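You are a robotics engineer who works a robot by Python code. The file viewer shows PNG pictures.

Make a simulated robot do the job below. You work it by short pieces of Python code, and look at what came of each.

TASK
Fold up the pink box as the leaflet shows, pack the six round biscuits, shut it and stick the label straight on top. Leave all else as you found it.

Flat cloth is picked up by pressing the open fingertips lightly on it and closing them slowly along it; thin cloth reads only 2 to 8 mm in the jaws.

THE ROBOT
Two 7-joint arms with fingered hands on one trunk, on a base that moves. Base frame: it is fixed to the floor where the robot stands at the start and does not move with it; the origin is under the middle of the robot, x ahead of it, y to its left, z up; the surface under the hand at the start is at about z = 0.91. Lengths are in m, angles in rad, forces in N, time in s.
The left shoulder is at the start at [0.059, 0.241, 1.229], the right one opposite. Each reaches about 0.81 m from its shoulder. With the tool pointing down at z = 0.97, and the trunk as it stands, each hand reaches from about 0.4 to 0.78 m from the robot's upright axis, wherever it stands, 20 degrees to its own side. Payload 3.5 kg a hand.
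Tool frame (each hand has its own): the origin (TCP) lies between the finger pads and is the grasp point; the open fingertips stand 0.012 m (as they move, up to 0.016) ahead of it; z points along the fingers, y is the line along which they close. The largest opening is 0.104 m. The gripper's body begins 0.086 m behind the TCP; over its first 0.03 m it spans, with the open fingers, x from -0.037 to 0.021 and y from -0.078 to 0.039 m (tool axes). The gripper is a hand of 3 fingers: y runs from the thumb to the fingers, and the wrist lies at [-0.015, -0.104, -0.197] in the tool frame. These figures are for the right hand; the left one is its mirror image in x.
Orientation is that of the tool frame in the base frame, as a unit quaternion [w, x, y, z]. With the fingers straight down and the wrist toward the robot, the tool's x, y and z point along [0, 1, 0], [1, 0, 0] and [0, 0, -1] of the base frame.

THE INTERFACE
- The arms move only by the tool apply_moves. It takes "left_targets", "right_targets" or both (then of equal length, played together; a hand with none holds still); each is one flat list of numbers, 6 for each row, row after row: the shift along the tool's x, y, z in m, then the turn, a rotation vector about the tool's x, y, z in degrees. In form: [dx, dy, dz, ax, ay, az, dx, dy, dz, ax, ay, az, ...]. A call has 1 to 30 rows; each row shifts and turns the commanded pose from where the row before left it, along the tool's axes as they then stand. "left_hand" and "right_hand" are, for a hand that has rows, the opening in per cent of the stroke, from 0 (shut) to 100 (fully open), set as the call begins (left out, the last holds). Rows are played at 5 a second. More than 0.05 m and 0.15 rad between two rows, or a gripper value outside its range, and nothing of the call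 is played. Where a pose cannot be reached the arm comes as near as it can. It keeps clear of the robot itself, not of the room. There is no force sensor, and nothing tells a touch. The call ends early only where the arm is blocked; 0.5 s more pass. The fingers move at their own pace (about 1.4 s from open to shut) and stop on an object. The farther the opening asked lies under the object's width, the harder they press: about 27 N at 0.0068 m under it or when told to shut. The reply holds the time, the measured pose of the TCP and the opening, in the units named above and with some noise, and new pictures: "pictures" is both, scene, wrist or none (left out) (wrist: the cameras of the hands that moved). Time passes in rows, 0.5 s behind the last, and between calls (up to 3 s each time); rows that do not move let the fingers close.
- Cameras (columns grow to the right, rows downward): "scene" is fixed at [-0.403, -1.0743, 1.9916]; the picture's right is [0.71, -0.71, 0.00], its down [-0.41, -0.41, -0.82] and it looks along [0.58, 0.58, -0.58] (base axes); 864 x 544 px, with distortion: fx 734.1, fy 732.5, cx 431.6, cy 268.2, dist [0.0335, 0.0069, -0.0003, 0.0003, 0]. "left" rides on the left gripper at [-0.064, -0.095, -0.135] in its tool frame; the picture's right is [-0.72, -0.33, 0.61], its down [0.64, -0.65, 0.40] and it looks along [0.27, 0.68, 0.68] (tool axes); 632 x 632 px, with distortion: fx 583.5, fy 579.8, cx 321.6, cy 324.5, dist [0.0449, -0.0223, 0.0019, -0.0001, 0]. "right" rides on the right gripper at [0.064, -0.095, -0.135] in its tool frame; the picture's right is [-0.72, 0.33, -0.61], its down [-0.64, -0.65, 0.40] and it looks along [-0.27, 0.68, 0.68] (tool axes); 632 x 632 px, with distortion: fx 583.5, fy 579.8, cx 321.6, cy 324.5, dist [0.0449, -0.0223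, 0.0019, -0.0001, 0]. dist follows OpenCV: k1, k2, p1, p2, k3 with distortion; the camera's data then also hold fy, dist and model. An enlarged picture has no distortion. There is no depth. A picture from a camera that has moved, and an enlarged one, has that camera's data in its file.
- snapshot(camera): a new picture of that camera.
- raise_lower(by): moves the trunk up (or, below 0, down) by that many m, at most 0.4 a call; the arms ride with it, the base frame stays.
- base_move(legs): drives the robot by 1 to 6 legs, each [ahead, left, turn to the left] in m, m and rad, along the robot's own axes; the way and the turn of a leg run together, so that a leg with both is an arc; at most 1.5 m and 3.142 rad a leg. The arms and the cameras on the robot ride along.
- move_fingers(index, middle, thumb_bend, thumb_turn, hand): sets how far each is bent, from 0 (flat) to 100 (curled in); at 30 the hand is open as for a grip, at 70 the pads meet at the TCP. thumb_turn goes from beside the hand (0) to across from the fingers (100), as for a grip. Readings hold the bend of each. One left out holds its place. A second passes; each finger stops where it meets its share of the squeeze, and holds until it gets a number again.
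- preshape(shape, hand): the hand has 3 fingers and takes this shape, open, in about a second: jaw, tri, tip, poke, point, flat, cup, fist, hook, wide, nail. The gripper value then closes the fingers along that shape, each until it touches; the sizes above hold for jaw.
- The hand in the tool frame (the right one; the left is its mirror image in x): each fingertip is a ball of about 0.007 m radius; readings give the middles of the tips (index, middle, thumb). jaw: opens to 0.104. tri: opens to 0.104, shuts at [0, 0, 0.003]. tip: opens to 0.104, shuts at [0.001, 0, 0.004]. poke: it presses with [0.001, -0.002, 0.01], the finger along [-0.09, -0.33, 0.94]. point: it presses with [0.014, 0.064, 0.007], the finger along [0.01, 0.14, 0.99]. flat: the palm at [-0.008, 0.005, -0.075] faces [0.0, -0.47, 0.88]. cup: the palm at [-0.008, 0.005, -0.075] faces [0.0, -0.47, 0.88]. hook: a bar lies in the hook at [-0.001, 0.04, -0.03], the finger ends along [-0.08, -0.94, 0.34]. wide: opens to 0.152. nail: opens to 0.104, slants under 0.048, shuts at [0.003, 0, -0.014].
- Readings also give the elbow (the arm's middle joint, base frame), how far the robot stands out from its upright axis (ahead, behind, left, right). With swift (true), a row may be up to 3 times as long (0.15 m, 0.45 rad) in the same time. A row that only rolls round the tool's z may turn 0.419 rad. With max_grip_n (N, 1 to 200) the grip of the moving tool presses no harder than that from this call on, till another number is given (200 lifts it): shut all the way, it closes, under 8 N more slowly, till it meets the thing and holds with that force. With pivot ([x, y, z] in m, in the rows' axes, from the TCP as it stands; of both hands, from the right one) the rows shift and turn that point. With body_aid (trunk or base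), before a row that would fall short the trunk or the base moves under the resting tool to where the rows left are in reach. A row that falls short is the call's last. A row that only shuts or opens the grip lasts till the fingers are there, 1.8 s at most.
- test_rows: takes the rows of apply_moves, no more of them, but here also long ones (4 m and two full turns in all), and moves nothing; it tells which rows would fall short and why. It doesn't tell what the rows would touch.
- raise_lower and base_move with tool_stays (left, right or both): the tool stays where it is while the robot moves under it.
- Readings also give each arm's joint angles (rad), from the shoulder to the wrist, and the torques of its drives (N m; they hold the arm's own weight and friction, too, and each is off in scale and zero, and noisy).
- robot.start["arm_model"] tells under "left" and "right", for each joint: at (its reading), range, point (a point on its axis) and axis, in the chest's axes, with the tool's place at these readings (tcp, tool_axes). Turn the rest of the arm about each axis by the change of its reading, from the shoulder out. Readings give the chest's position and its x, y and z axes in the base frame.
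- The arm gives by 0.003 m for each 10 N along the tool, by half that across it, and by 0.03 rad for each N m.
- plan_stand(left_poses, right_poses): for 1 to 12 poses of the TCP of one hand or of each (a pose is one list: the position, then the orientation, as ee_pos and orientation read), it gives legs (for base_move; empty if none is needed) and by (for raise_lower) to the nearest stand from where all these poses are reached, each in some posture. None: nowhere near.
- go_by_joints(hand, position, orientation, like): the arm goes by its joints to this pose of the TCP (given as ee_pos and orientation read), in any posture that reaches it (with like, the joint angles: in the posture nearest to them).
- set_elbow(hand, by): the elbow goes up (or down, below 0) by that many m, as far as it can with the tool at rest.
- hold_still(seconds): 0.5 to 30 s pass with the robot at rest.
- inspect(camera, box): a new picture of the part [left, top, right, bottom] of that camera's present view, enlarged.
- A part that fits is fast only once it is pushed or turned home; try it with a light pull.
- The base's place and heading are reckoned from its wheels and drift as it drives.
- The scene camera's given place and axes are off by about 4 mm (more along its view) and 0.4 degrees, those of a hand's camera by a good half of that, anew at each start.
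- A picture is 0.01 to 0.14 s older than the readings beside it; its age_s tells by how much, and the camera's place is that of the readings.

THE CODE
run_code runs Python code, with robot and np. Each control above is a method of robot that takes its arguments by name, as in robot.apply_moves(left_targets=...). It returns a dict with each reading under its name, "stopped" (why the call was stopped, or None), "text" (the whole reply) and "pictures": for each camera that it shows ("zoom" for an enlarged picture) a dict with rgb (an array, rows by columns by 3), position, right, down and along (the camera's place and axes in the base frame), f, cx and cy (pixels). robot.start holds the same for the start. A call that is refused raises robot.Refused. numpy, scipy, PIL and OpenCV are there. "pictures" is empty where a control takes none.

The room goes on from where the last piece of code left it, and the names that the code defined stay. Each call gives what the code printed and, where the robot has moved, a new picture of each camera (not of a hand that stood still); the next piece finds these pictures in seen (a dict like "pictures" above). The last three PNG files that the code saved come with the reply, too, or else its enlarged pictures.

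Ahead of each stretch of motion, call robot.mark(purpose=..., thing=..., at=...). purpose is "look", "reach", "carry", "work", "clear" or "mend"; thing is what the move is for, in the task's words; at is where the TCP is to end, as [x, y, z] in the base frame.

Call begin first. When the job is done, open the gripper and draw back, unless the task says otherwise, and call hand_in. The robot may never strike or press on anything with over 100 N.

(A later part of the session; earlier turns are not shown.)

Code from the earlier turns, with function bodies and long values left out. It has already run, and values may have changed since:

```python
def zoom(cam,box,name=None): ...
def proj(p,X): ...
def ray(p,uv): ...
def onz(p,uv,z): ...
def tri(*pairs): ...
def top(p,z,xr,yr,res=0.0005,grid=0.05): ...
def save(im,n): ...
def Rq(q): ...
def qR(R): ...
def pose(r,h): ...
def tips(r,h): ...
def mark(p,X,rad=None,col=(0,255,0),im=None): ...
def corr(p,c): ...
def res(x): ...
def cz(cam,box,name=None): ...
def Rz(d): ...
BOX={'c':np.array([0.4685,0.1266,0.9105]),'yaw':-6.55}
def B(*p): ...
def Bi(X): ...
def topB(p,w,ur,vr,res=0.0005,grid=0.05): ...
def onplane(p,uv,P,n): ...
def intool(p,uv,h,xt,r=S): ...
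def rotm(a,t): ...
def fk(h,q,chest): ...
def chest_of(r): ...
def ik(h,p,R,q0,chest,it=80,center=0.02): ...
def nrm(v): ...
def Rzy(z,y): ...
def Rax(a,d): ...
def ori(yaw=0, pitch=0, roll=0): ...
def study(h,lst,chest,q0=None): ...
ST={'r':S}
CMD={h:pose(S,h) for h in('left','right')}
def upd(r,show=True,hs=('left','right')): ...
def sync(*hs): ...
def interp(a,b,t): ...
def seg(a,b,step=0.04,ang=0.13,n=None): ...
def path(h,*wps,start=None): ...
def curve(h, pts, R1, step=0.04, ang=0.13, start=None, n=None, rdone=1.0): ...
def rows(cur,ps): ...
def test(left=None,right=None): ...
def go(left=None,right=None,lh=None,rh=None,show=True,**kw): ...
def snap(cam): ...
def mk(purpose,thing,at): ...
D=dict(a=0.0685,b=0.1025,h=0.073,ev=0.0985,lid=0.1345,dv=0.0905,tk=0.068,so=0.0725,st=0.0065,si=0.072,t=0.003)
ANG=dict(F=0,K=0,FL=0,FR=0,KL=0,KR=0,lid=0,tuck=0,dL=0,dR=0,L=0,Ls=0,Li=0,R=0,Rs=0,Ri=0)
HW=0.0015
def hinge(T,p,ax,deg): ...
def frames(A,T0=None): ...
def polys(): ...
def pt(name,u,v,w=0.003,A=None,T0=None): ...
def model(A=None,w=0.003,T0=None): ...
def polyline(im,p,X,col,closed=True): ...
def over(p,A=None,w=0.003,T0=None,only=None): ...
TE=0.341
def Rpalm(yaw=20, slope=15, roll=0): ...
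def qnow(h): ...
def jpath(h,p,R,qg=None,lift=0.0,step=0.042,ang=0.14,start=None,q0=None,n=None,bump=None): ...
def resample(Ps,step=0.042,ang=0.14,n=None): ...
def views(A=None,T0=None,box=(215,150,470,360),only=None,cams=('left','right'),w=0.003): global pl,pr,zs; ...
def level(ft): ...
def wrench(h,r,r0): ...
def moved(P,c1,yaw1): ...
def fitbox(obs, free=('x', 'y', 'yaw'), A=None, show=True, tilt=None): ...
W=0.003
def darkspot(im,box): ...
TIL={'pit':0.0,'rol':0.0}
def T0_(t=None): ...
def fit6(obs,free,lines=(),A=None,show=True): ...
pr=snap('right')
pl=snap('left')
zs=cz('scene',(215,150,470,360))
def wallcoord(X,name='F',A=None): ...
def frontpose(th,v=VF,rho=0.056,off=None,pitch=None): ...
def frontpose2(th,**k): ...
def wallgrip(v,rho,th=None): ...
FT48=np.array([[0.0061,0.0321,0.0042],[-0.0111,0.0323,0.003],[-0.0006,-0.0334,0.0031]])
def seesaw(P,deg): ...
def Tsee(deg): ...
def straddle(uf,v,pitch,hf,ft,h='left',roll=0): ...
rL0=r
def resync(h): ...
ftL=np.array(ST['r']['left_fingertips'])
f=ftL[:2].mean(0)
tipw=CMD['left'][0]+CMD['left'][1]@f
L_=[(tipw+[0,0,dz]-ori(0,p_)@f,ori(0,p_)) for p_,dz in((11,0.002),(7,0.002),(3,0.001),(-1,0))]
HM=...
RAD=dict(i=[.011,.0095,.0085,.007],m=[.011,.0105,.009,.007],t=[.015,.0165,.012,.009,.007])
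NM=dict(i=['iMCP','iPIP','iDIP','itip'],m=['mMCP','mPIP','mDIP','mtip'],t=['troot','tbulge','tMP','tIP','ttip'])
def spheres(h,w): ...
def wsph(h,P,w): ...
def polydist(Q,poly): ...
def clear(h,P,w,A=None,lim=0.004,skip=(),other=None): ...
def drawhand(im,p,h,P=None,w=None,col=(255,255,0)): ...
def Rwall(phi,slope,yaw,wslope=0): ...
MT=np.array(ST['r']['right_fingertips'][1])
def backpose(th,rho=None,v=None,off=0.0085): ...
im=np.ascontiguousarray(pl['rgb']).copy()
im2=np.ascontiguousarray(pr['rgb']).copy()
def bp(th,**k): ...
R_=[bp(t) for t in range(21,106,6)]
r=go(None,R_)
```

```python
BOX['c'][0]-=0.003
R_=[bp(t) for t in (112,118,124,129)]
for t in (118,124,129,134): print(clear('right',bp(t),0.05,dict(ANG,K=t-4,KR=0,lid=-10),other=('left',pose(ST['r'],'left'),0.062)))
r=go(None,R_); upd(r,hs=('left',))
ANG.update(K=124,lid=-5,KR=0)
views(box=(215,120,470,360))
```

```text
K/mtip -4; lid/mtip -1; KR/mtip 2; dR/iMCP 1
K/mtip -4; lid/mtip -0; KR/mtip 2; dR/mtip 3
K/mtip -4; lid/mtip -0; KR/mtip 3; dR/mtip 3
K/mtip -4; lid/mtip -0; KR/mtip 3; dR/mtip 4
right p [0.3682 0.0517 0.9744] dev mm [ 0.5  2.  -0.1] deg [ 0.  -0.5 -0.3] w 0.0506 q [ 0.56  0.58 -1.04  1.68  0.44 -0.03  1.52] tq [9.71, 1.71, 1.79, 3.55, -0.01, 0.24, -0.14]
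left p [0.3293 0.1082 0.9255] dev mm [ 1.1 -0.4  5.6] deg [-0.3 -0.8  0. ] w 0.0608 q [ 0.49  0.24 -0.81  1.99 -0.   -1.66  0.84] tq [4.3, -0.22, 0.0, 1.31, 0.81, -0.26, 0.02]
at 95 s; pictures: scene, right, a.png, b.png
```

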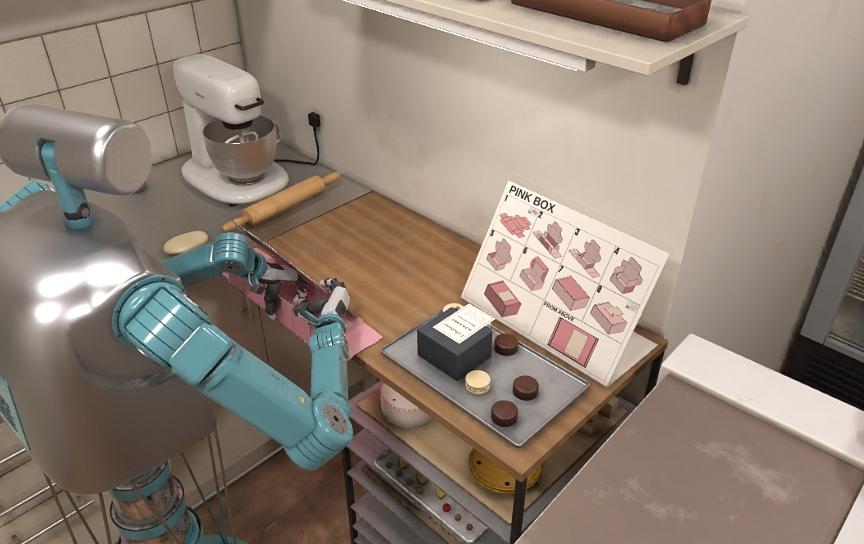

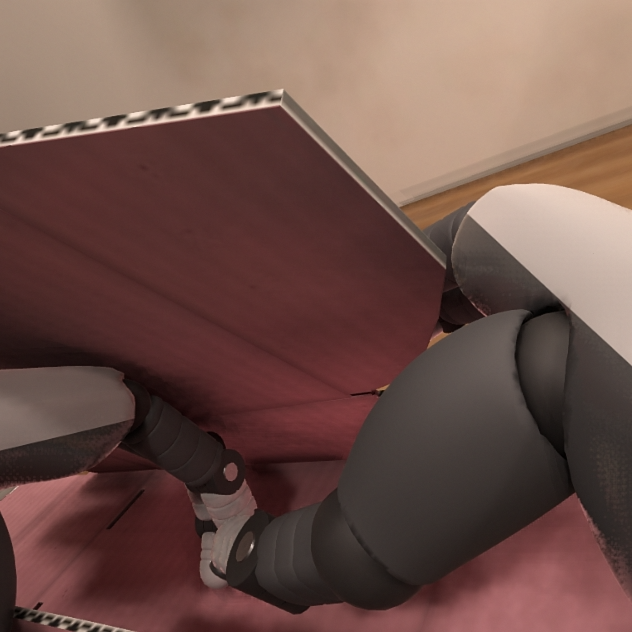

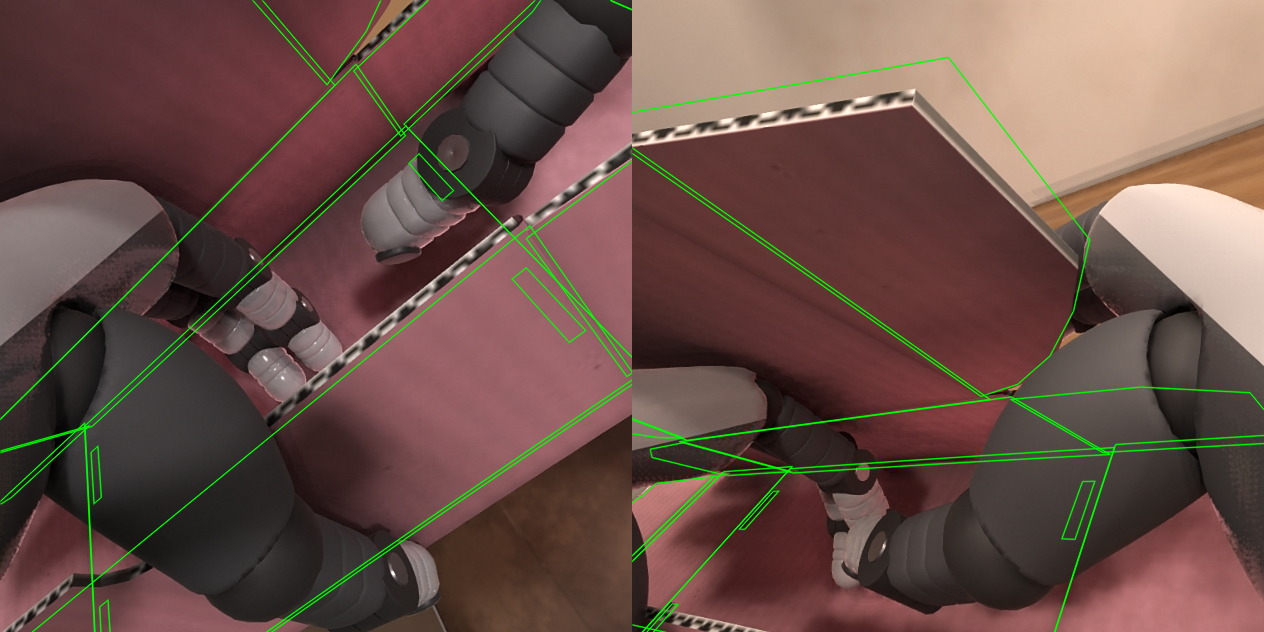

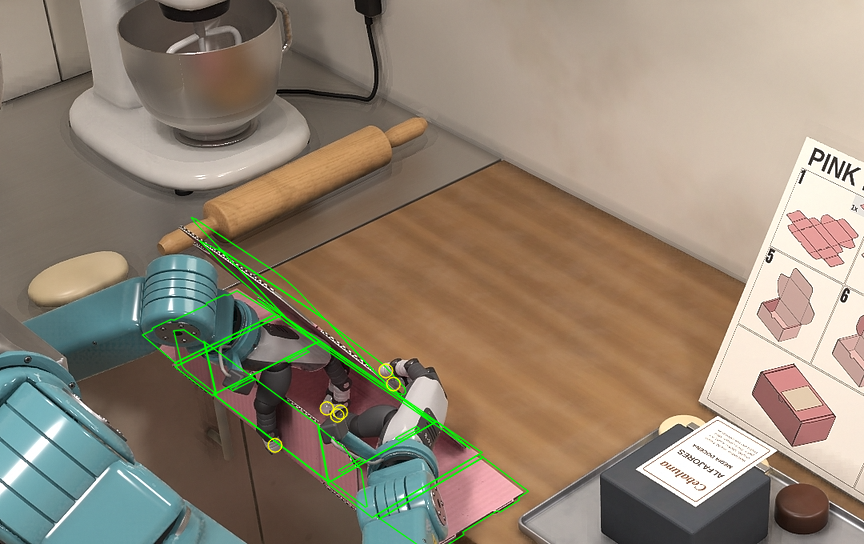

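```python
r=go(None,[bp(t) for t in (134,138.5)]); upd(r,hs=('left',))
p1=snap('right'); p2=snap('left'); save(np.hstack([over(p2,dict(ANG,K=134,lid=-12)),over(p1,dict(ANG,K=134,lid=-12))]),'c.png')
R_=[bp(t) for t in (128,117,106,95,84,73,63)]
r=go(None,R_)
ANG.update(K=70,lid=-5,KR=0)
views(box=(215,120,470,360))
```

```text
right p [0.362  0.0496 0.9683] dev mm [3.6 1.2 3.1] deg [ 0.2 -1.2 -0.3] w 0.0525 q [ 0.59  0.6  -1.1   1.64  0.41  0.09  1.48] tq [4.72, 2.14, -0.71, 2.83, -0.3, -0.35, -0.26]
left p [0.329  0.1081 0.9253] dev mm [ 0.8 -0.5  5.4] deg [-0.3 -1.   0.2] w 0.0609 q [ 0.48  0.24 -0.81  2.   -0.01 -1.65  0.84] tq [4.84, -0.11, 0.57, 1.39, 0.68, 0.01, 0.02]
Traceback (most recent call last):
  File "code60", line 4, in <module>
    r=go(None,R_)
  File "code13", line 52, in go
    r=robot.apply_moves(**a)
Refused: row 2 steps farther than a row can; nothing moved
at 96 s; pictures: scene, right, c.png
```

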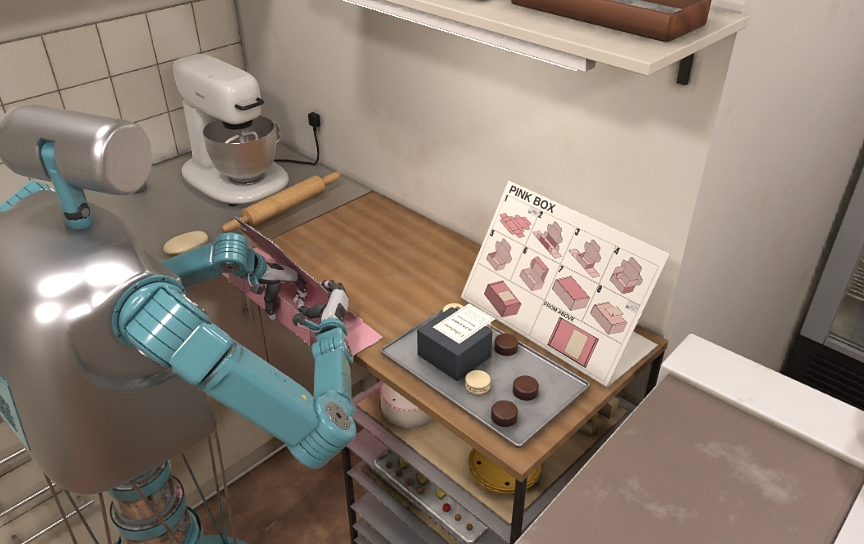

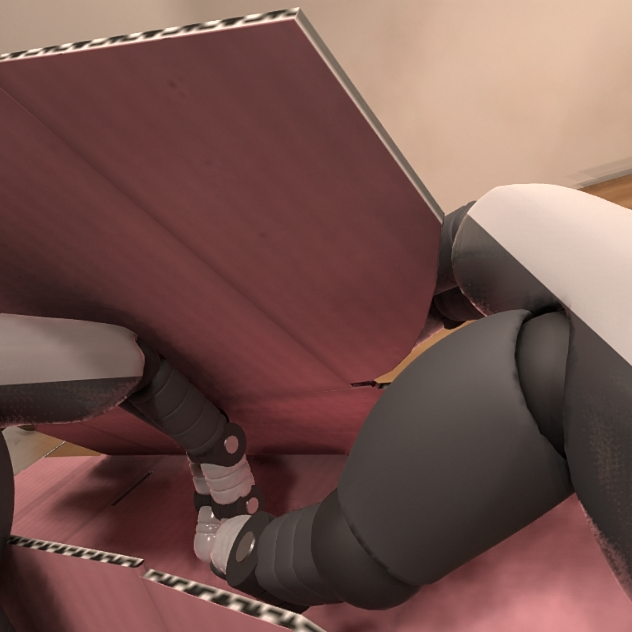

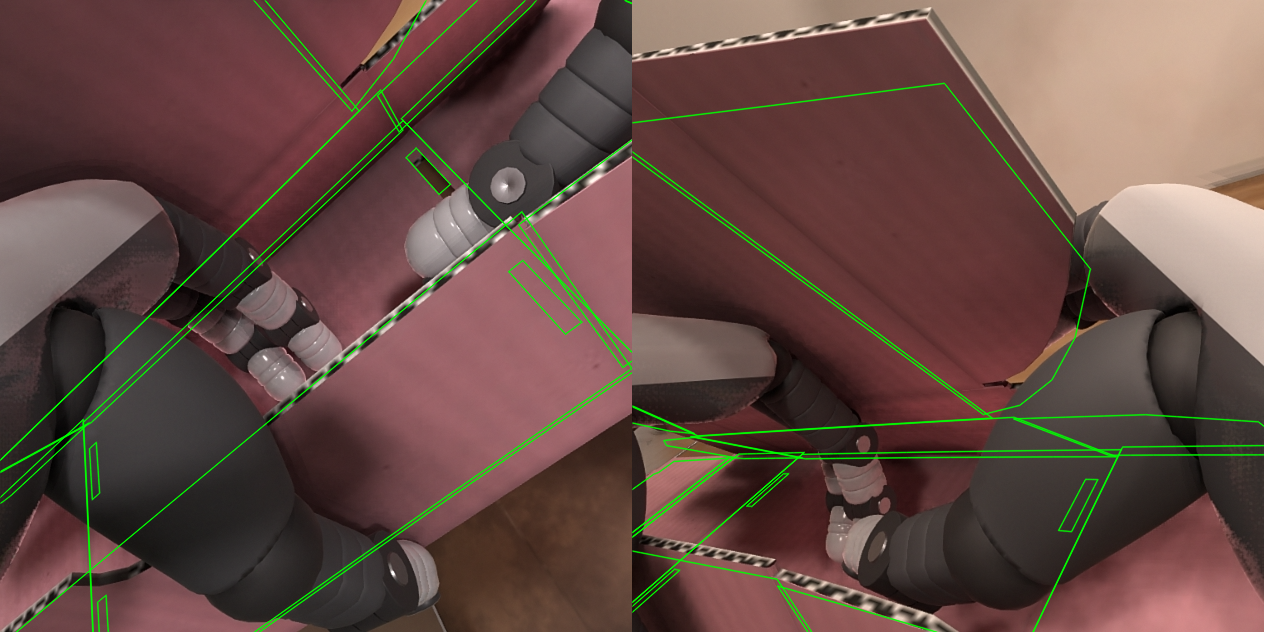

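```python
def sub(h,ps,start=None):
    cur=start or CMD[h]; out=[]
    for P in ps: out+=seg(cur,P,0.047,0.145); cur=P
    return out
_go=go
def go(left=None,right=None,**k):
    if left and right:
        n=max(len(left),len(right)); left=list(left)+[left[-1]]*(n-len(left)); right=list(right)+[right[-1]]*(n-len(right))
        L2=[];R2=[];cl,cr=CMD['left'],CMD['right']
        for a,b in zip(left,right):
            m=max(len(seg(cl,a,0.047,0.145)),len(seg(cr,b,0.047,0.145))); L2+=seg(cl,a,n=m);R2+=seg(cr,b,n=m); cl,cr=a,b
        left,right=L2,R2
    else:
        left=sub('left',left) if left else None; right=sub('right',right) if right else None
    for h,ps in(('left',left),('right',right)):
        if ps and k.get('check',True) and any(np.abs(P[0]-CMD[h][0]).max()>0.012 for P in ps):
            kk=int(np.ceil(len(ps)/30)); t=robot.test_rows(**{h+'_targets':rows(CMD[h],ps[::-1][::kk][::-1])})['text']
            if 'every row is in reach' not in t: raise RuntimeError(t)
    k.pop('check',None)
    return _go(left,right,**k)
def bp2(th):
    P=bp(th); R=interp(bp(138.5),bp(100),np.interp(th,[62,138.5],[1,0]))[1]; return (P[0]+P[1]@MT-R@MT,R)
R_=[bp2(t) for t in (128,117,106,95,84,73,62)]
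for t,P in zip((128,117,106,95,84,73,62),R_): print(t,clear('right',P,0.05,dict(ANG,K=max(t-2,68),lid=-5,KR=0)))
r=go(None,R_)
ANG.update(K=68,lid=-5,KR=0)
views(box=(215,120,470,360))
```

```text
128 K/mtip -1; lid/mtip 1
117 K/mtip -1; lid/mtip 1
106 K/mtip -1; lid/mtip 1; dR/iMCP -0
95 K/mtip -2; lid/itip -1; KR/mtip 4; dR/iPIP -5
84 K/mtip -2; lid/itip -2; KR/mtip 3; dR/iPIP -8
73 K/mtip -2; lid/itip -4; KR/mPIP 2; dR/iPIP -11
62 dR/iPIP -3
right p [0.4465 0.0535 0.9847] dev mm [-0.5  0.  -0.3] deg [-0.  -0.7 -0.1] w 0.0498 q [ 0.7   0.45 -0.97  1.53  0.66 -0.35  1.72] tq [14.98, 0.41, 3.21, 3.51, -0.01, 0.62, -0.15]
at 99 s; pictures: scene, right, a.png, b.png
```

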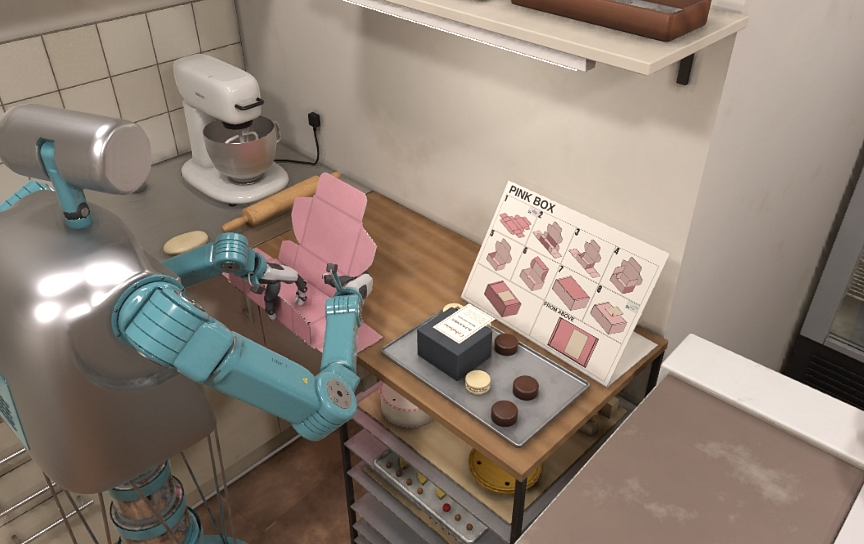

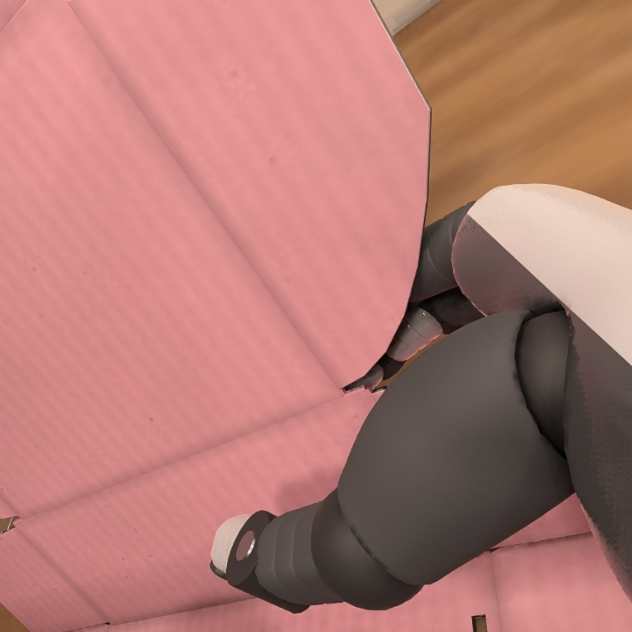

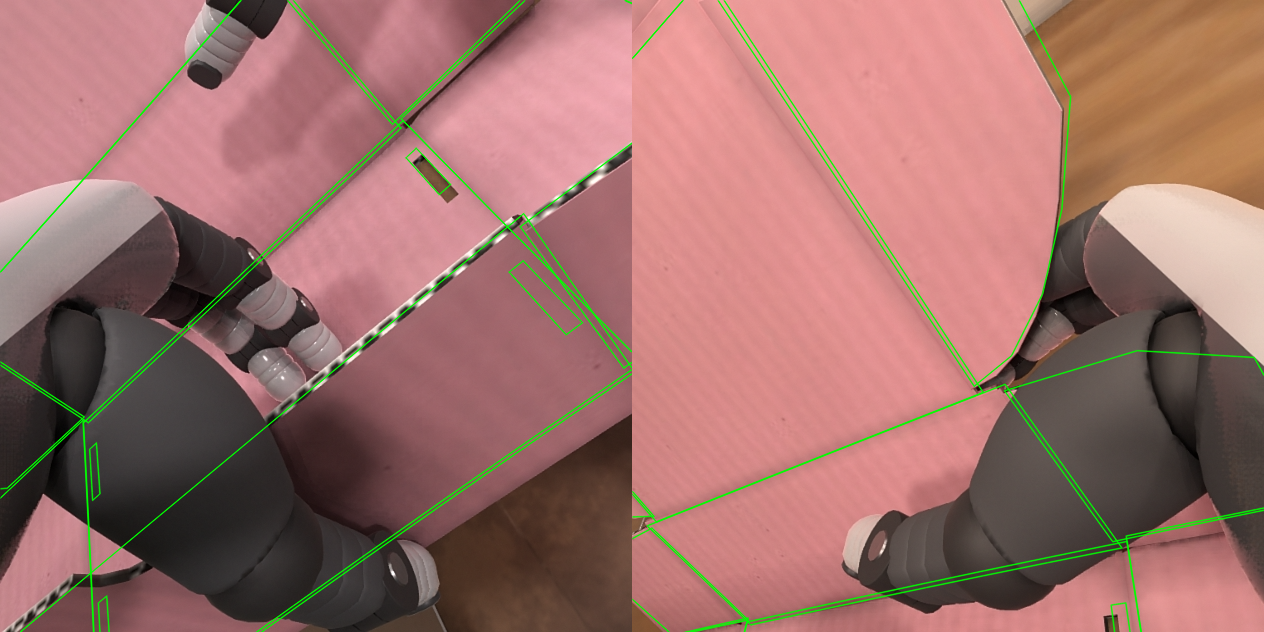

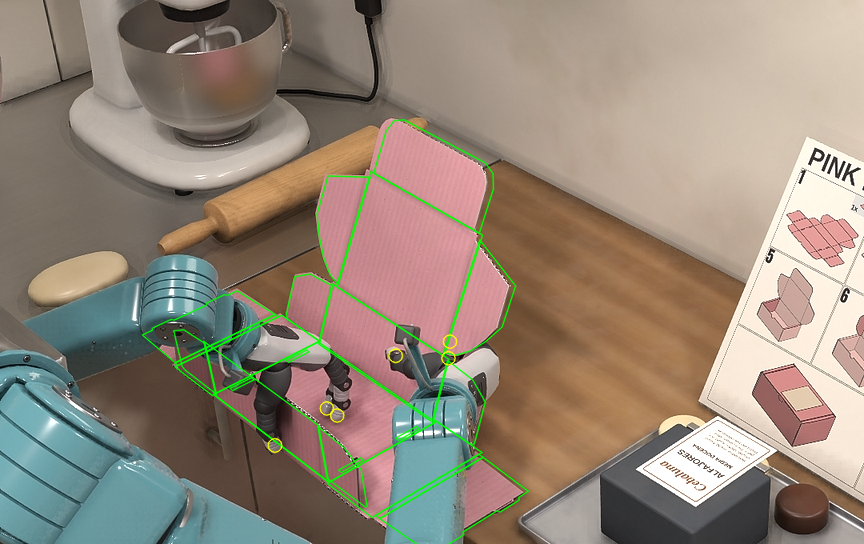

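```python
obs=[(pr,'base',(.05,-.099,W),(485,614)),(pr,'base',(.0685,.1,W),(108,624)),(pl,'base',(.05,-.099,W),(421,155)),(pl,'base',(.0225,-.099,W),(459,194)),(pr,'lid',(.1445,-.0905,W),(343,391)),(pr,'dR',(.202,-.1555,W),(428,109)),
     (zs,'Ri',(.063,-.2535,W),(524,490)),(zs,'dL',(.247,.1555,W),(326,178)),(pr,'K',(.1415,.1,W),(12,529))]
A=fit6(obs,('x','y','yaw','K','lid')); ANG.update(A)
FT0=np.array([[0.006,0.007,0.004],[-0.011,0.007,0.004],[0,-0.008,0.003]])
def earpt(wall,s,al,r=0.037,rho=0.047,off=0.0085,A=None):
    su=1 if wall=='K' else -1; a=np.radians(al)
    return pt(wall,su*(D['a']+r),s*(D['ev']+rho*np.cos(a)+off*np.sin(a)),HW+rho*np.sin(a)-off*np.cos(a),A=A)
def mirror(R):
    M=Rz(BOX['yaw'])@np.diag([1,-1,1])@Rz(-BOX['yaw']); return M@R@np.diag([-1,1,1])
RE=Rwall(80,0,4,18)
def kear(al,**k): 
    A=dict(ANG,K=ANG['K']+np.interp(al,[0,45,90,135],[0,3,0,-6])); return (earpt('K',-1,al,A=A,**k)-RE@MT,RE)
LH=('left',pose(ST['r'],'left'),0.061)
pre=kear(0,off=0.013)
mid=(CMD['right'][0]+[0.002,-0.035,-0.006],interp(CMD['right'],pre,0.5)[1])
print(clear('right',mid,0.05),'|',clear('right',pre,0.05))
for al in range(0,141,15): print(al,Bi(kear(al)[0]+RE@MT),clear('right',kear(al),0.05,dict(ANG,KR=min(al,135),K=ANG['K']+np.interp(al,[0,45,90,135],[0,3,0,-6])),other=LH))
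RF=Rwall(95,0,0,20)
def fear(al,**k): return (earpt('F',-1,al,**k)-RF@np.array([-0.003,0.005,0.004]),RF)
for al in range(0,141,15): print(al,Bi(fear(al,off=0.0095)[0]),clear('right',fear(al,off=0.0095),0.0,dict(ANG,KR=72,FR=min(al,135)),other=LH))
test(None,[mid,pre]+[kear(a) for a in range(0,141,14)]+[kear(60,off=0.04),fear(0,off=0.03,rho=0.08)]+[fear(a) for a in range(0,141,14)])
```

```text
c [0.3645 0.1359 0.9097] yaw -0.81 {'pit': 0.0, 'rol': 0.0} {'K': 65.9, 'lid': -2.8} res mm [1.4 3.7 1.8 2.8 1.3 1.4 1.6 2.1 0.7]
 | KR/itip 2
0 [ 0.0914 -0.1455  0.0318] KR/itip -3
15 [ 0.0794 -0.1461  0.0371] KR/itip -4
30 [ 0.0675 -0.1435  0.0419] KR/itip -4
45 [ 0.0564 -0.1377  0.0458] KR/itip -5
60 [ 0.0487 -0.1294  0.0495] KR/itip -6
75 [ 0.0433 -0.1189  0.0525] KR/itip -6
90 [ 0.0407 -0.107   0.0545] KR/itip -5
105 [ 0.0421 -0.0945  0.0557] KR/itip -4
120 [ 0.0463 -0.0824  0.0553] KR/itip -3; HANDS ttip/iMCP 19
135 [ 0.0531 -0.0713  0.0532] KR/itip -0; HANDS ttip/iMCP 8
0 [-0.0845 -0.1484  0.0419] FR/iDIP -9
15 [-0.072  -0.1492  0.0423] FR/mDIP -8
30 [-0.0598 -0.1468  0.0428] FR/mDIP -3
45 [-0.0485 -0.1413  0.0432] FR/itip -2
60 [-0.0391 -0.1331  0.0435] FR/itip -2
75 [-0.0321 -0.1227  0.0437] FR/itip -2
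90 [-0.0281 -0.1109  0.0439] FR/itip -2
105 [-0.0272 -0.0984  0.0439] FR/ttip -2
120 [-0.0296 -0.0861  0.0438] FR/ttip -5
135 [-0.0351 -0.0749  0.0436] FR/ttip -8
right 26 every row is in reach
right fingertips at the last pose, as now bent (base frame): [[0.357, 0.073, 0.959], [0.359, 0.067, 0.943], [0.293, 0.069, 0.948]]
at 99 s; pictures: scene
```

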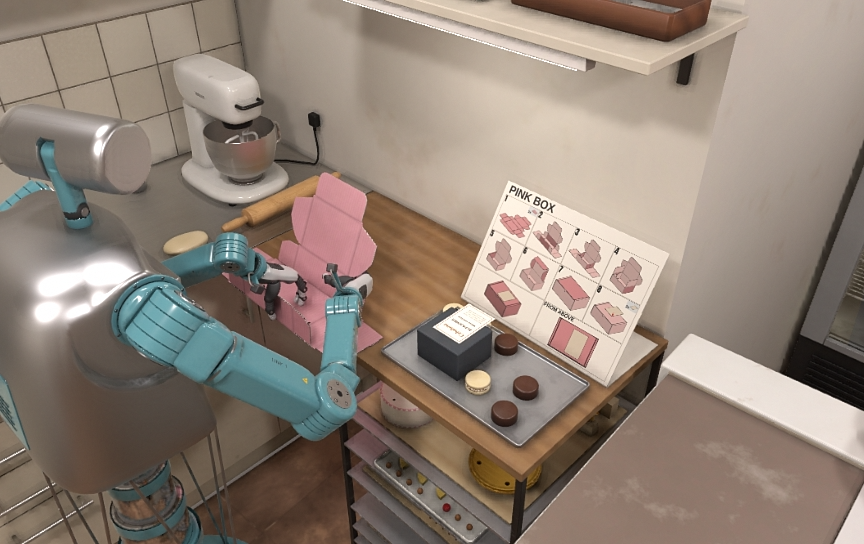

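```python
RE=Rwall(86,0,2,18)
def kear(al,**k): 
    k.setdefault('r',0.031)
    A=dict(ANG,K=ANG['K']+np.interp(al,[0,45,90,135],[0,3,0,-5])); return (earpt('K',-1,al,A=A,**k)-RE@MT,RE)
pre=kear(0,off=0.016)
mid=(CMD['right'][0]+[0.002,-0.035,-0.008],interp(CMD['right'],pre,0.5)[1])
print(clear('right',mid,0.05),'|',clear('right',pre,0.05),'|',clear('right',kear(133),0.05,dict(ANG,KR=135,K=ANG['K']-5),other=LH))
mk('work','pink box back right ear',kear(133)[0])
r=go(None,[mid,pre]+[kear(a) for a in (5,20,35,50,65,80,95,110,122,133)])
ANG.update(KR=133,K=62)
views(box=(255,200,425,360))
```

```text
| KR/itip 3 | KR/mtip 2; HANDS ttip/iPIP 17
right p [0.3801 0.0665 0.9707] dev mm [-1.4  1.9 -1. ] deg [-0.1 -0.7 -0.4] w 0.0498 q [ 0.52  0.48 -0.92  1.7   0.54 -0.32  1.53] tq [12.29, 0.55, 2.66, 4.12, 0.02, 0.48, -0.11]
at 102 s; pictures: scene, right, a.png, b.png
```

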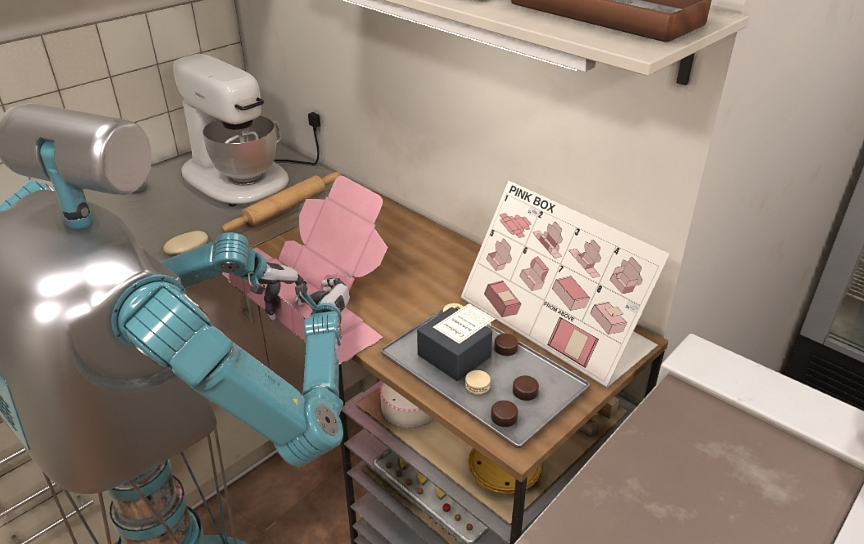

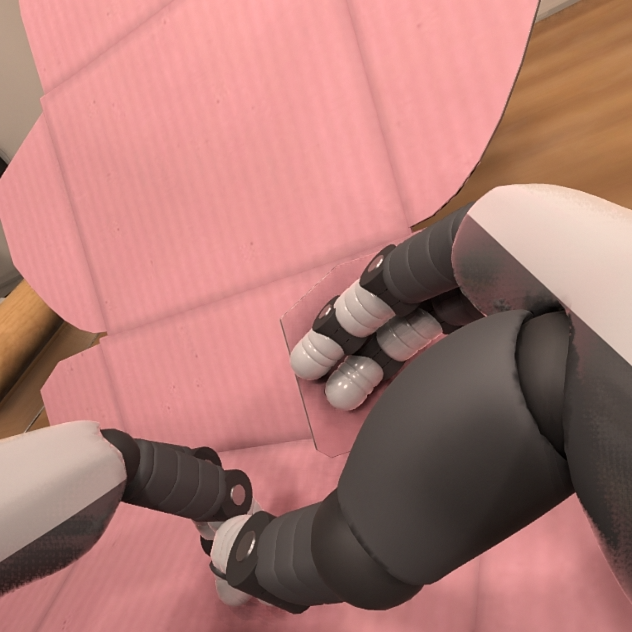

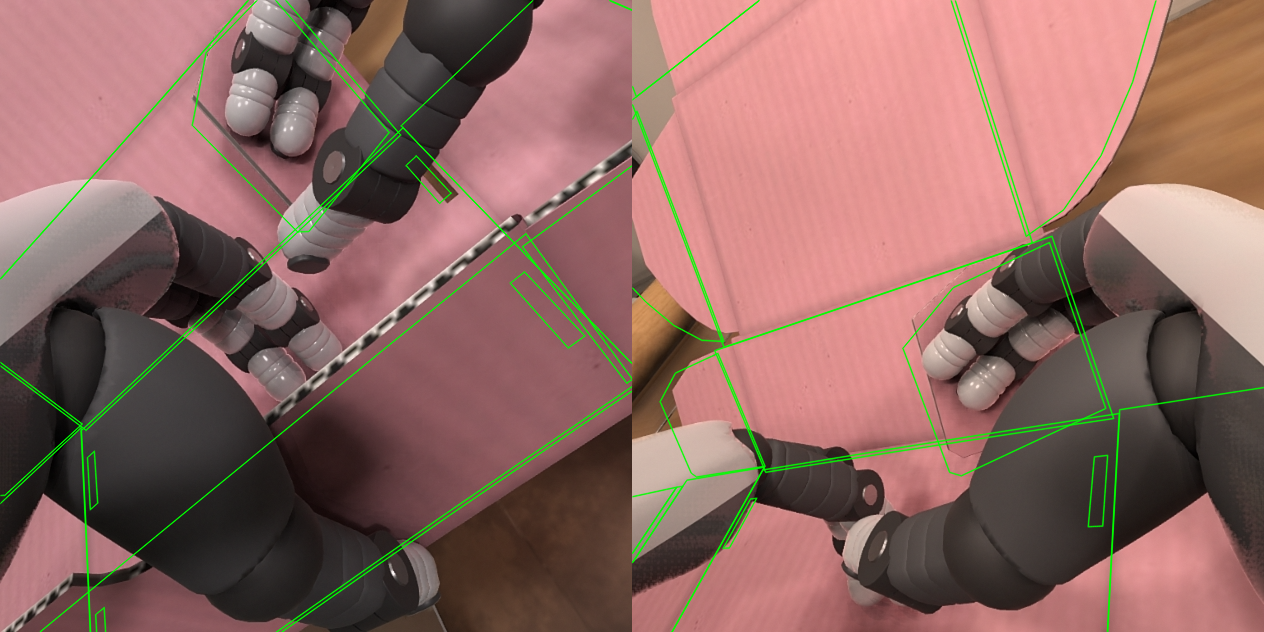

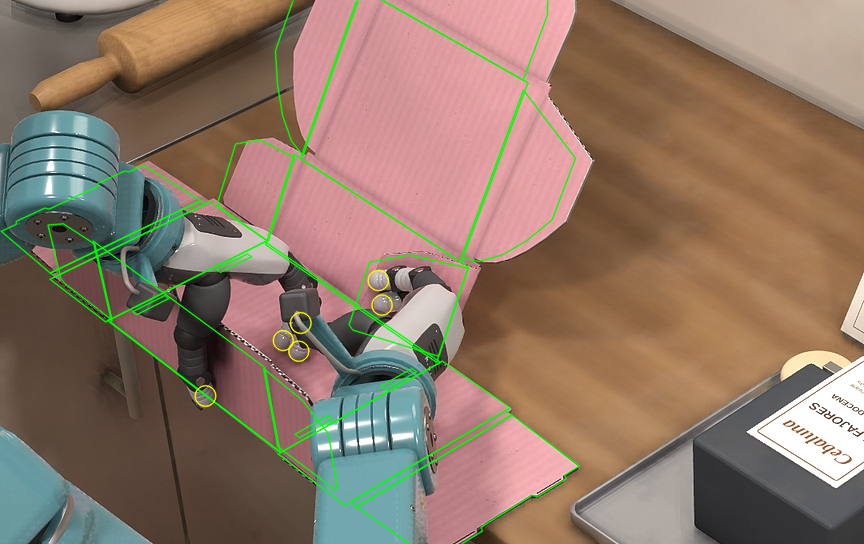

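```python
BOX['c'][0]=0.3665
ANG.update(K=66,F=88)
back=[kear(a) for a in(118,100,82)]
CT=np.array([-0.003,0.005,0.004])
def fear(al,**k):
    k.setdefault('off',np.interp(al,[0,40,105,135],[0.016,0.011,0.011,0.015])); k.setdefault('rho',0.046)
    return (earpt('F',-1,al,**k)-RF@CT,RF)
pre=fear(0,off=0.026)
air=curve('right',[B(0.0,-0.19,0.055),B(-0.06,-0.225,0.05),B(-0.125,-0.2,0.045),pre[0]],RF,start=back[-1],step=0.022)
for i,P in enumerate(air): print(Bi(P[0]),clear('right',P,max(0,0.05-0.014*i),dict(ANG,KR=72,FR=0),lim=0.008))
arc=[fear(a) for a in (3,18,34,50,66,82,98,112,123,132)]
print(clear('right',arc[-1],0,dict(ANG,KR=72,FR=132),other=LH))
mk('work','pink box front right ear',arc[-1][0])
r=go(None,back,show=False)
r=go(None,air+arc,rh=0)
print(r['right_fingertips'])
ANG.update(KR=72,FR=132)
views(box=(255,200,425,360))
```

```text
[ 0.0052 -0.1317  0.0601] KR/itip 3
[-0.0017 -0.1507  0.0582] 
[-0.0121 -0.168   0.0563] 
[-0.026  -0.1826  0.0542] 
[-0.0432 -0.1932  0.0521] 
[-0.0626 -0.1985  0.0499] 
[-0.0826 -0.1966  0.0475] 
[-0.0992 -0.1857  0.0451] 
[-0.1056 -0.167   0.0429] 
[-0.101  -0.1474  0.0413] FR/mDIP -1
FR/ttip -2
right p [0.3353 0.0561 0.9523] dev mm [ 1.1  1.2 -1.2] deg [-0.4  0.1 -0.5] w 0.0 q [ 0.41  0.56 -0.93  1.78  0.59 -0.19  1.29] tq [10.34, 0.92, 2.66, 4.58, -0.05, 0.53, -0.05]
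[[0.0059, 0.0032, 0.0039], [-0.0102, 0.0023, 0.0025], [-0.0027, -0.0015, 0.0014]]
at 107 s; pictures: scene, right, a.png, b.png
```

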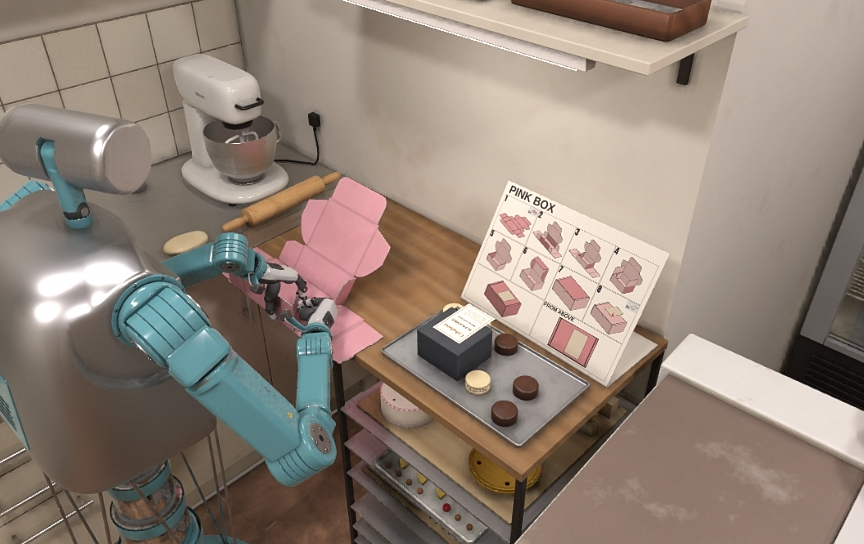

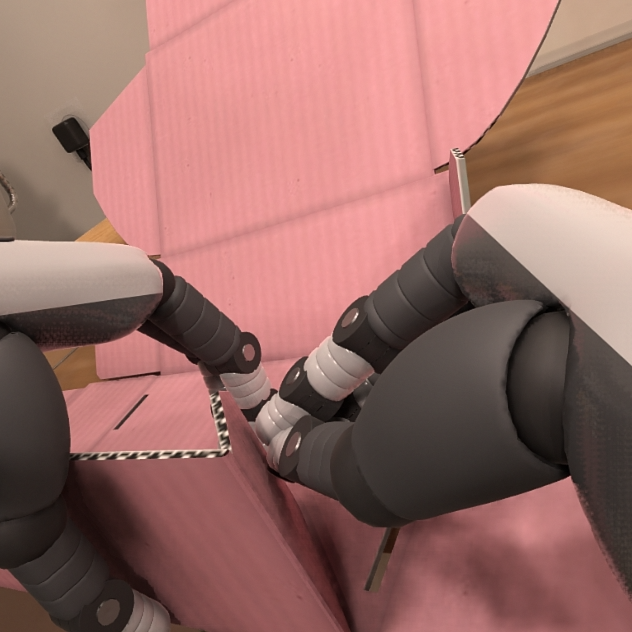

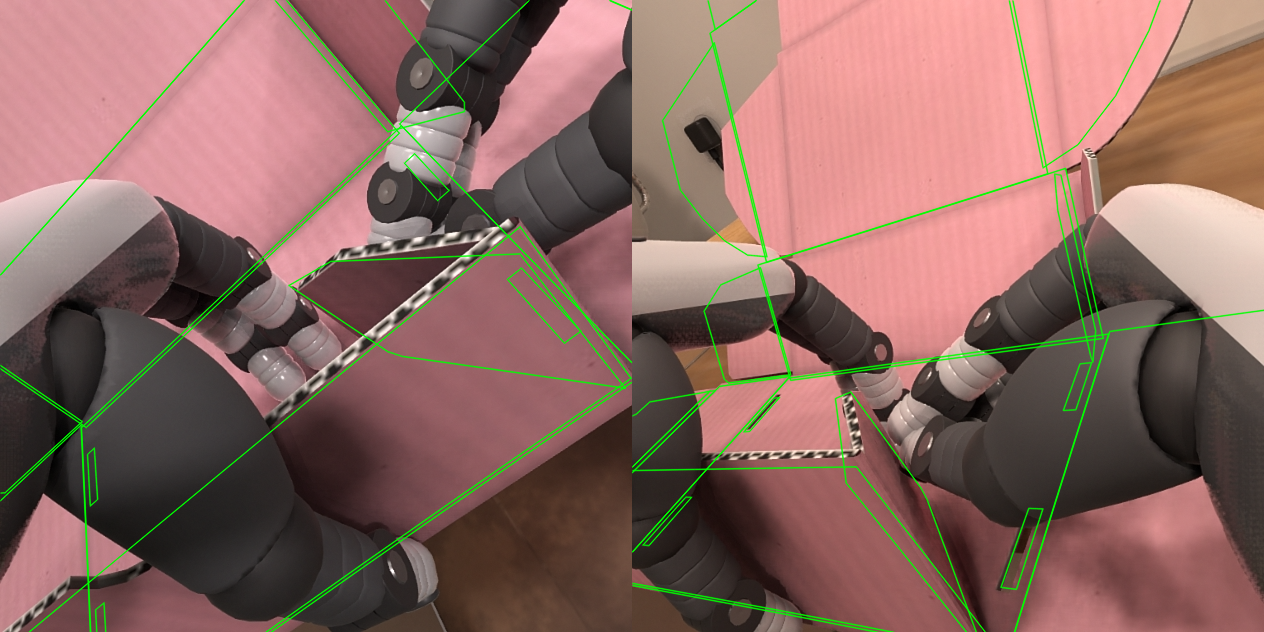

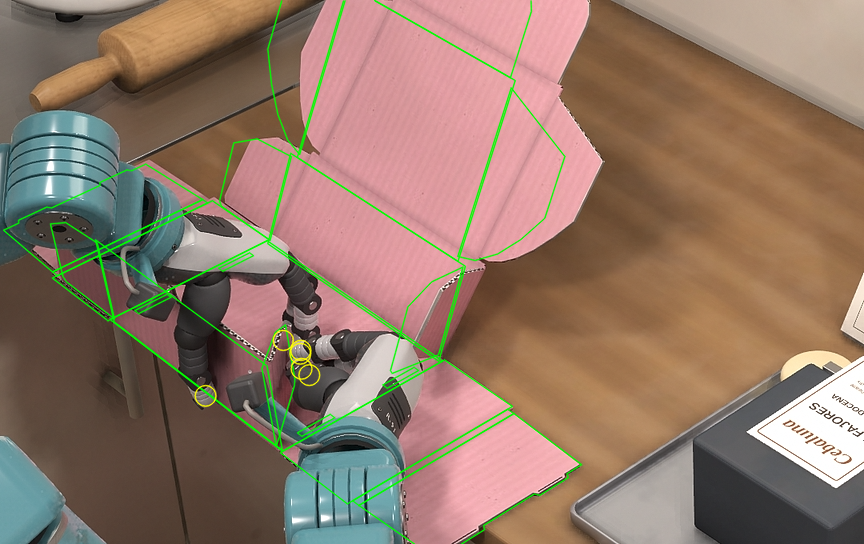

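```python
obs=[(pr,'lid',(.1445,-.0905,W),(434,173)),(pr,'lid',(.276,.092,W),(148,52)),(zs,'dR',(.247,-.1555,W),(602,161)),(zs,'lid',(.276,-.092,W),(560,85)),(zs,'KL',(.123,.164,W),(246,146)),(pr,'base',(.05,.094,W),(148,395))]
A=fit6(obs,('K','lid')); ANG.update(A); ANG.update(KR=68)
sc=snap('scene'); save(top(sc,0.935,(0.1,0.9),(0.3,0.8),0.001,0.05),'a.png')
def LE(ws,yaw=2,phi=86): return mirror(Rwall(phi,0,yaw,ws))
MTL=MT*[-1,1,1]
def kearL(al,R,**k):
    k.setdefault('r',0.031)
    A=dict(ANG,K=ANG['K']+np.interp(al,[0,45,90,135],[0,5,3,-1])); return (earpt('K',1,al,A=A,**k)-R@MTL,R)
for ws,phi in((25,70),(35,70),(35,60),(45,65)):
    R=LE(ws,4,phi); print(ws,phi)
    for al in (0,45,90,133):
        P=kearL(al,R,off=0.016 if al==0 else 0.0085); print('  ',al,clear('left',P,0.05,dict(ANG,KL=al,F=72,FR=68,K=ANG['K']+np.interp(al,[0,45,90,135],[0,5,3,-1]))),'wrist',P[0]+R@[.015,-.104,-.197])
    study('left',[('0',)+kearL(0,R),('133',)+kearL(133,R)],chest_of(ST['r']),qnow('left'))
```

```text
c [0.3665 0.1359 0.9097] yaw -0.81 {'pit': 0.0, 'rol': 0.0} {'K': 51.0, 'lid': 0.6} res mm [2.1 4.5 1.6 2.6 2.2 1.3]
25 70
   0 KL/iDIP 2 wrist [0.3318 0.4365 1.0488]
   45 KL/itip -6 wrist [0.2945 0.4292 1.0757]
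   90 KL/itip -6 wrist [0.2795 0.3987 1.0875]
   133 KL/itip -2 wrist [0.2878 0.3642 1.0844]
0              err 0.000 0.00 margin 0.91 q [ 0.4   0.51 -0.1   1.42  1.3  -1.02  0.61] elb [0.05 0.43 1.04] wr [0.33 0.44 1.05]
133            err 0.000 0.00 margin 0.74 q [ 0.31  0.54 -0.23  1.77  1.11 -0.95  0.98] elb [0.02 0.43 1.03] wr [0.29 0.36 1.08]
35 70
   0 KL/iDIP 1 wrist [0.3331 0.4126 1.0754]
   45 KL/itip -7 wrist [0.2958 0.4053 1.1023]
   90 KL/itip -8 wrist [0.2808 0.3748 1.1141]
   133 KL/itip -5 wrist [0.2892 0.3403 1.1109]
0              err 0.000 0.00 margin 0.94 q [ 0.42  0.54 -0.17  1.53  1.09 -1.04  0.75] elb [0.05 0.43 1.04] wr [0.33 0.41 1.08]
133            err 0.000 0.00 margin 0.67 q [ 0.37  0.58 -0.32  1.84  0.91 -1.04  1.12] elb [0.04 0.44 1.04] wr [0.29 0.34 1.11]
35 60
   0 KL/iDIP 4 wrist [0.3431 0.4007 1.0931]
   45 KL/itip -4 wrist [0.3059 0.3935 1.1201]
   90 KL/itip -8 wrist [0.2909 0.3629 1.1318]
   133 KL/itip -6 wrist [0.2992 0.3285 1.1287]
0              err 0.000 0.00 margin 0.84 q [ 0.47  0.52 -0.19  1.54  0.98 -1.16  0.98] elb [0.06 0.43 1.05] wr [0.34 0.4  1.1 ]
133            err 0.000 0.00 margin 0.67 q [ 0.45  0.58 -0.37  1.84  0.86 -1.16  1.34] elb [0.05 0.44 1.05] wr [0.3  0.33 1.13]
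45 65
   0 KL/iDIP 1 wrist [0.3393 0.3768 1.1052]
   45 KL/itip -6 wrist [0.302  0.3696 1.1321]
   90 KL/itip -7 wrist [0.287  0.3391 1.1439]
   133 KL/itip -8 wrist [0.2954 0.3046 1.1408]
0              err 0.000 0.00 margin 0.83 q [ 0.49  0.54 -0.26  1.61  0.84 -1.17  0.97] elb [0.06 0.43 1.05] wr [0.33 0.38 1.11]
133            err 0.000 0.00 margin 0.62 q [ 0.5   0.59 -0.46  1.89  0.73 -1.22  1.33] elb [0.06 0.44 1.06] wr [0.3  0.3  1.14]
at 107 s; pictures: a.png
```

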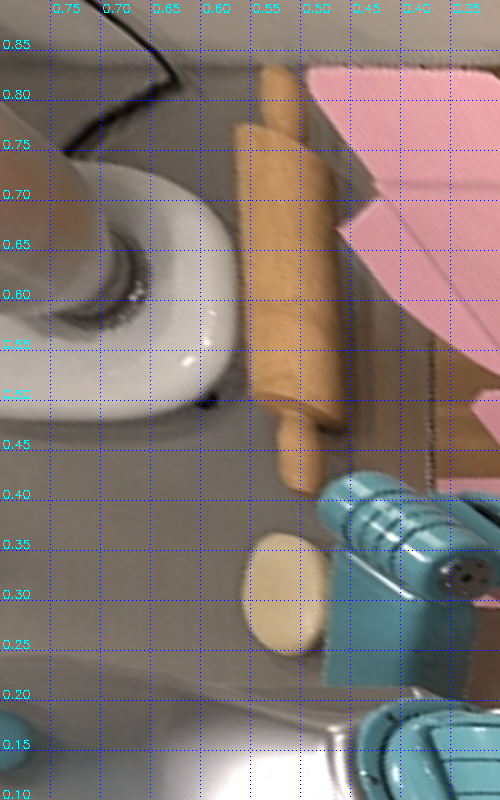

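```python
RLE=LE(30,4,62)
def leadoff(al): return np.interp(al,[0,45,90,135],[0.010,0.013,0.015,0.013])
preL=kearL(0,RLE,off=0.016)
c=CMD['left']
upL=[(c[0]+[-0.002,0,0.008],c[1]),(c[0]+[-0.012,0.002,0.022],c[1]),(c[0]+[-0.022,0.008,0.05],c[1])]
airL=curve('left',[B(-0.065,0.02,0.14),B(-0.03,0.25,0.15),B(0.06,0.27,0.06),B(0.075,0.2,0.035),preL[0]],RLE,start=upL[-1],step=0.04,rdone=0.75)
L_=upL+airL
RHo=ori(BOX['yaw'])@level(FT48); hold=(B(-0.004,-0.04,0.003+0.0095+0.012)-RHo@FT48.mean(0),RHo)
backR=[fear(a) for a in(115,97,78)]
airR=curve('right',[B(-0.01,-0.175,0.07),B(-0.01,-0.15,0.17),B(-0.005,-0.04,0.17),hold[0]+[0,0,0.05],hold[0]],RHo,start=backR[-1],n=len(airL)+2,rdone=0.75)
R_=backR+airR
A=dict(ANG,F=73,FR=68)
for i in range(len(R_)):
    PL=L_[min(i,len(L_)-1)]; wl=0.061 if i<3 else 0.05; wr=0 if i<6 else min(0.05,(i-5)*0.014)
    print(i,np.round(Bi(PL[0]),3),clear('left',PL,wl,A,0.008),' || ',np.round(Bi(R_[i][0]),3),clear('right',R_[i],wr,A,0.008,other=('left',PL,wl)))
test(L_,R_)
```

```text
0 [-0.04  -0.028  0.018] base/itip 4; F/tIP -11; table/itip 7  ||  [-0.028 -0.093  0.044] FR/tIP -9
1 [-0.05  -0.026  0.032] F/tIP -11  ||  [-0.028 -0.107  0.044] FR/ttip -9
2 [-0.06 -0.02  0.06] F/ttip 2  ||  [-0.032 -0.122  0.044] FR/itip -8
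3 [-0.06   0.002  0.085] F/ttip 4  ||  [-0.026 -0.135  0.054] FR/itip -2
4 [-0.056  0.032  0.1  ]   ||  [-0.021 -0.143  0.07 ] 
5 [-0.05   0.063  0.11 ]   ||  [-0.017 -0.144  0.088] 
6 [-0.042  0.095  0.115]   ||  [-0.014 -0.139  0.105] 
7 [-0.031  0.127  0.116]   ||  [-0.012 -0.128  0.12 ] 
8 [-0.018  0.158  0.112]   ||  [-0.01  -0.112  0.129] 
9 [-0.001  0.186  0.104]   ||  [-0.01  -0.094  0.131] 
10 [0.02  0.208 0.09 ]   ||  [-0.01  -0.076  0.126] 
11 [0.044 0.215 0.069]   ||  [-0.011 -0.062  0.115] 
12 [0.065 0.198 0.05 ]   ||  [-0.011 -0.051  0.1  ] 
13 [0.075 0.168 0.04 ] KL/itip 5  ||  [-0.012 -0.045  0.083] 
14 [0.079 0.135 0.039] KL/iDIP 4  ||  [-0.013 -0.041  0.065] 
15 [0.079 0.135 0.039] KL/iDIP 4  ||  [-0.014 -0.039  0.046] 
16 [0.079 0.135 0.039] KL/iDIP 4  ||  [-0.014 -0.038  0.028] 
left 15 every row is in reach
left fingertips at the last pose, as now bent (base frame): [[0.481, 0.275, 0.934], [0.472, 0.282, 0.922], [0.413, 0.256, 0.962]]
right 17 right hand would fall short: row 14, 15, 16, 17 (row 14: the arm would meet the other arm; short by 0.018 m and 0.052 rad; the last pose is in reach with the trunk moved by -0.1 m; with body_aid the robot looks for a place from which the rows are in reach)
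right fingertips at the last pose, as now bent (base frame): [[0.356, 0.105, 0.933], [0.355, 0.088, 0.933], [0.35, 0.097, 0.935]]
at 107 s; pictures: scene
```

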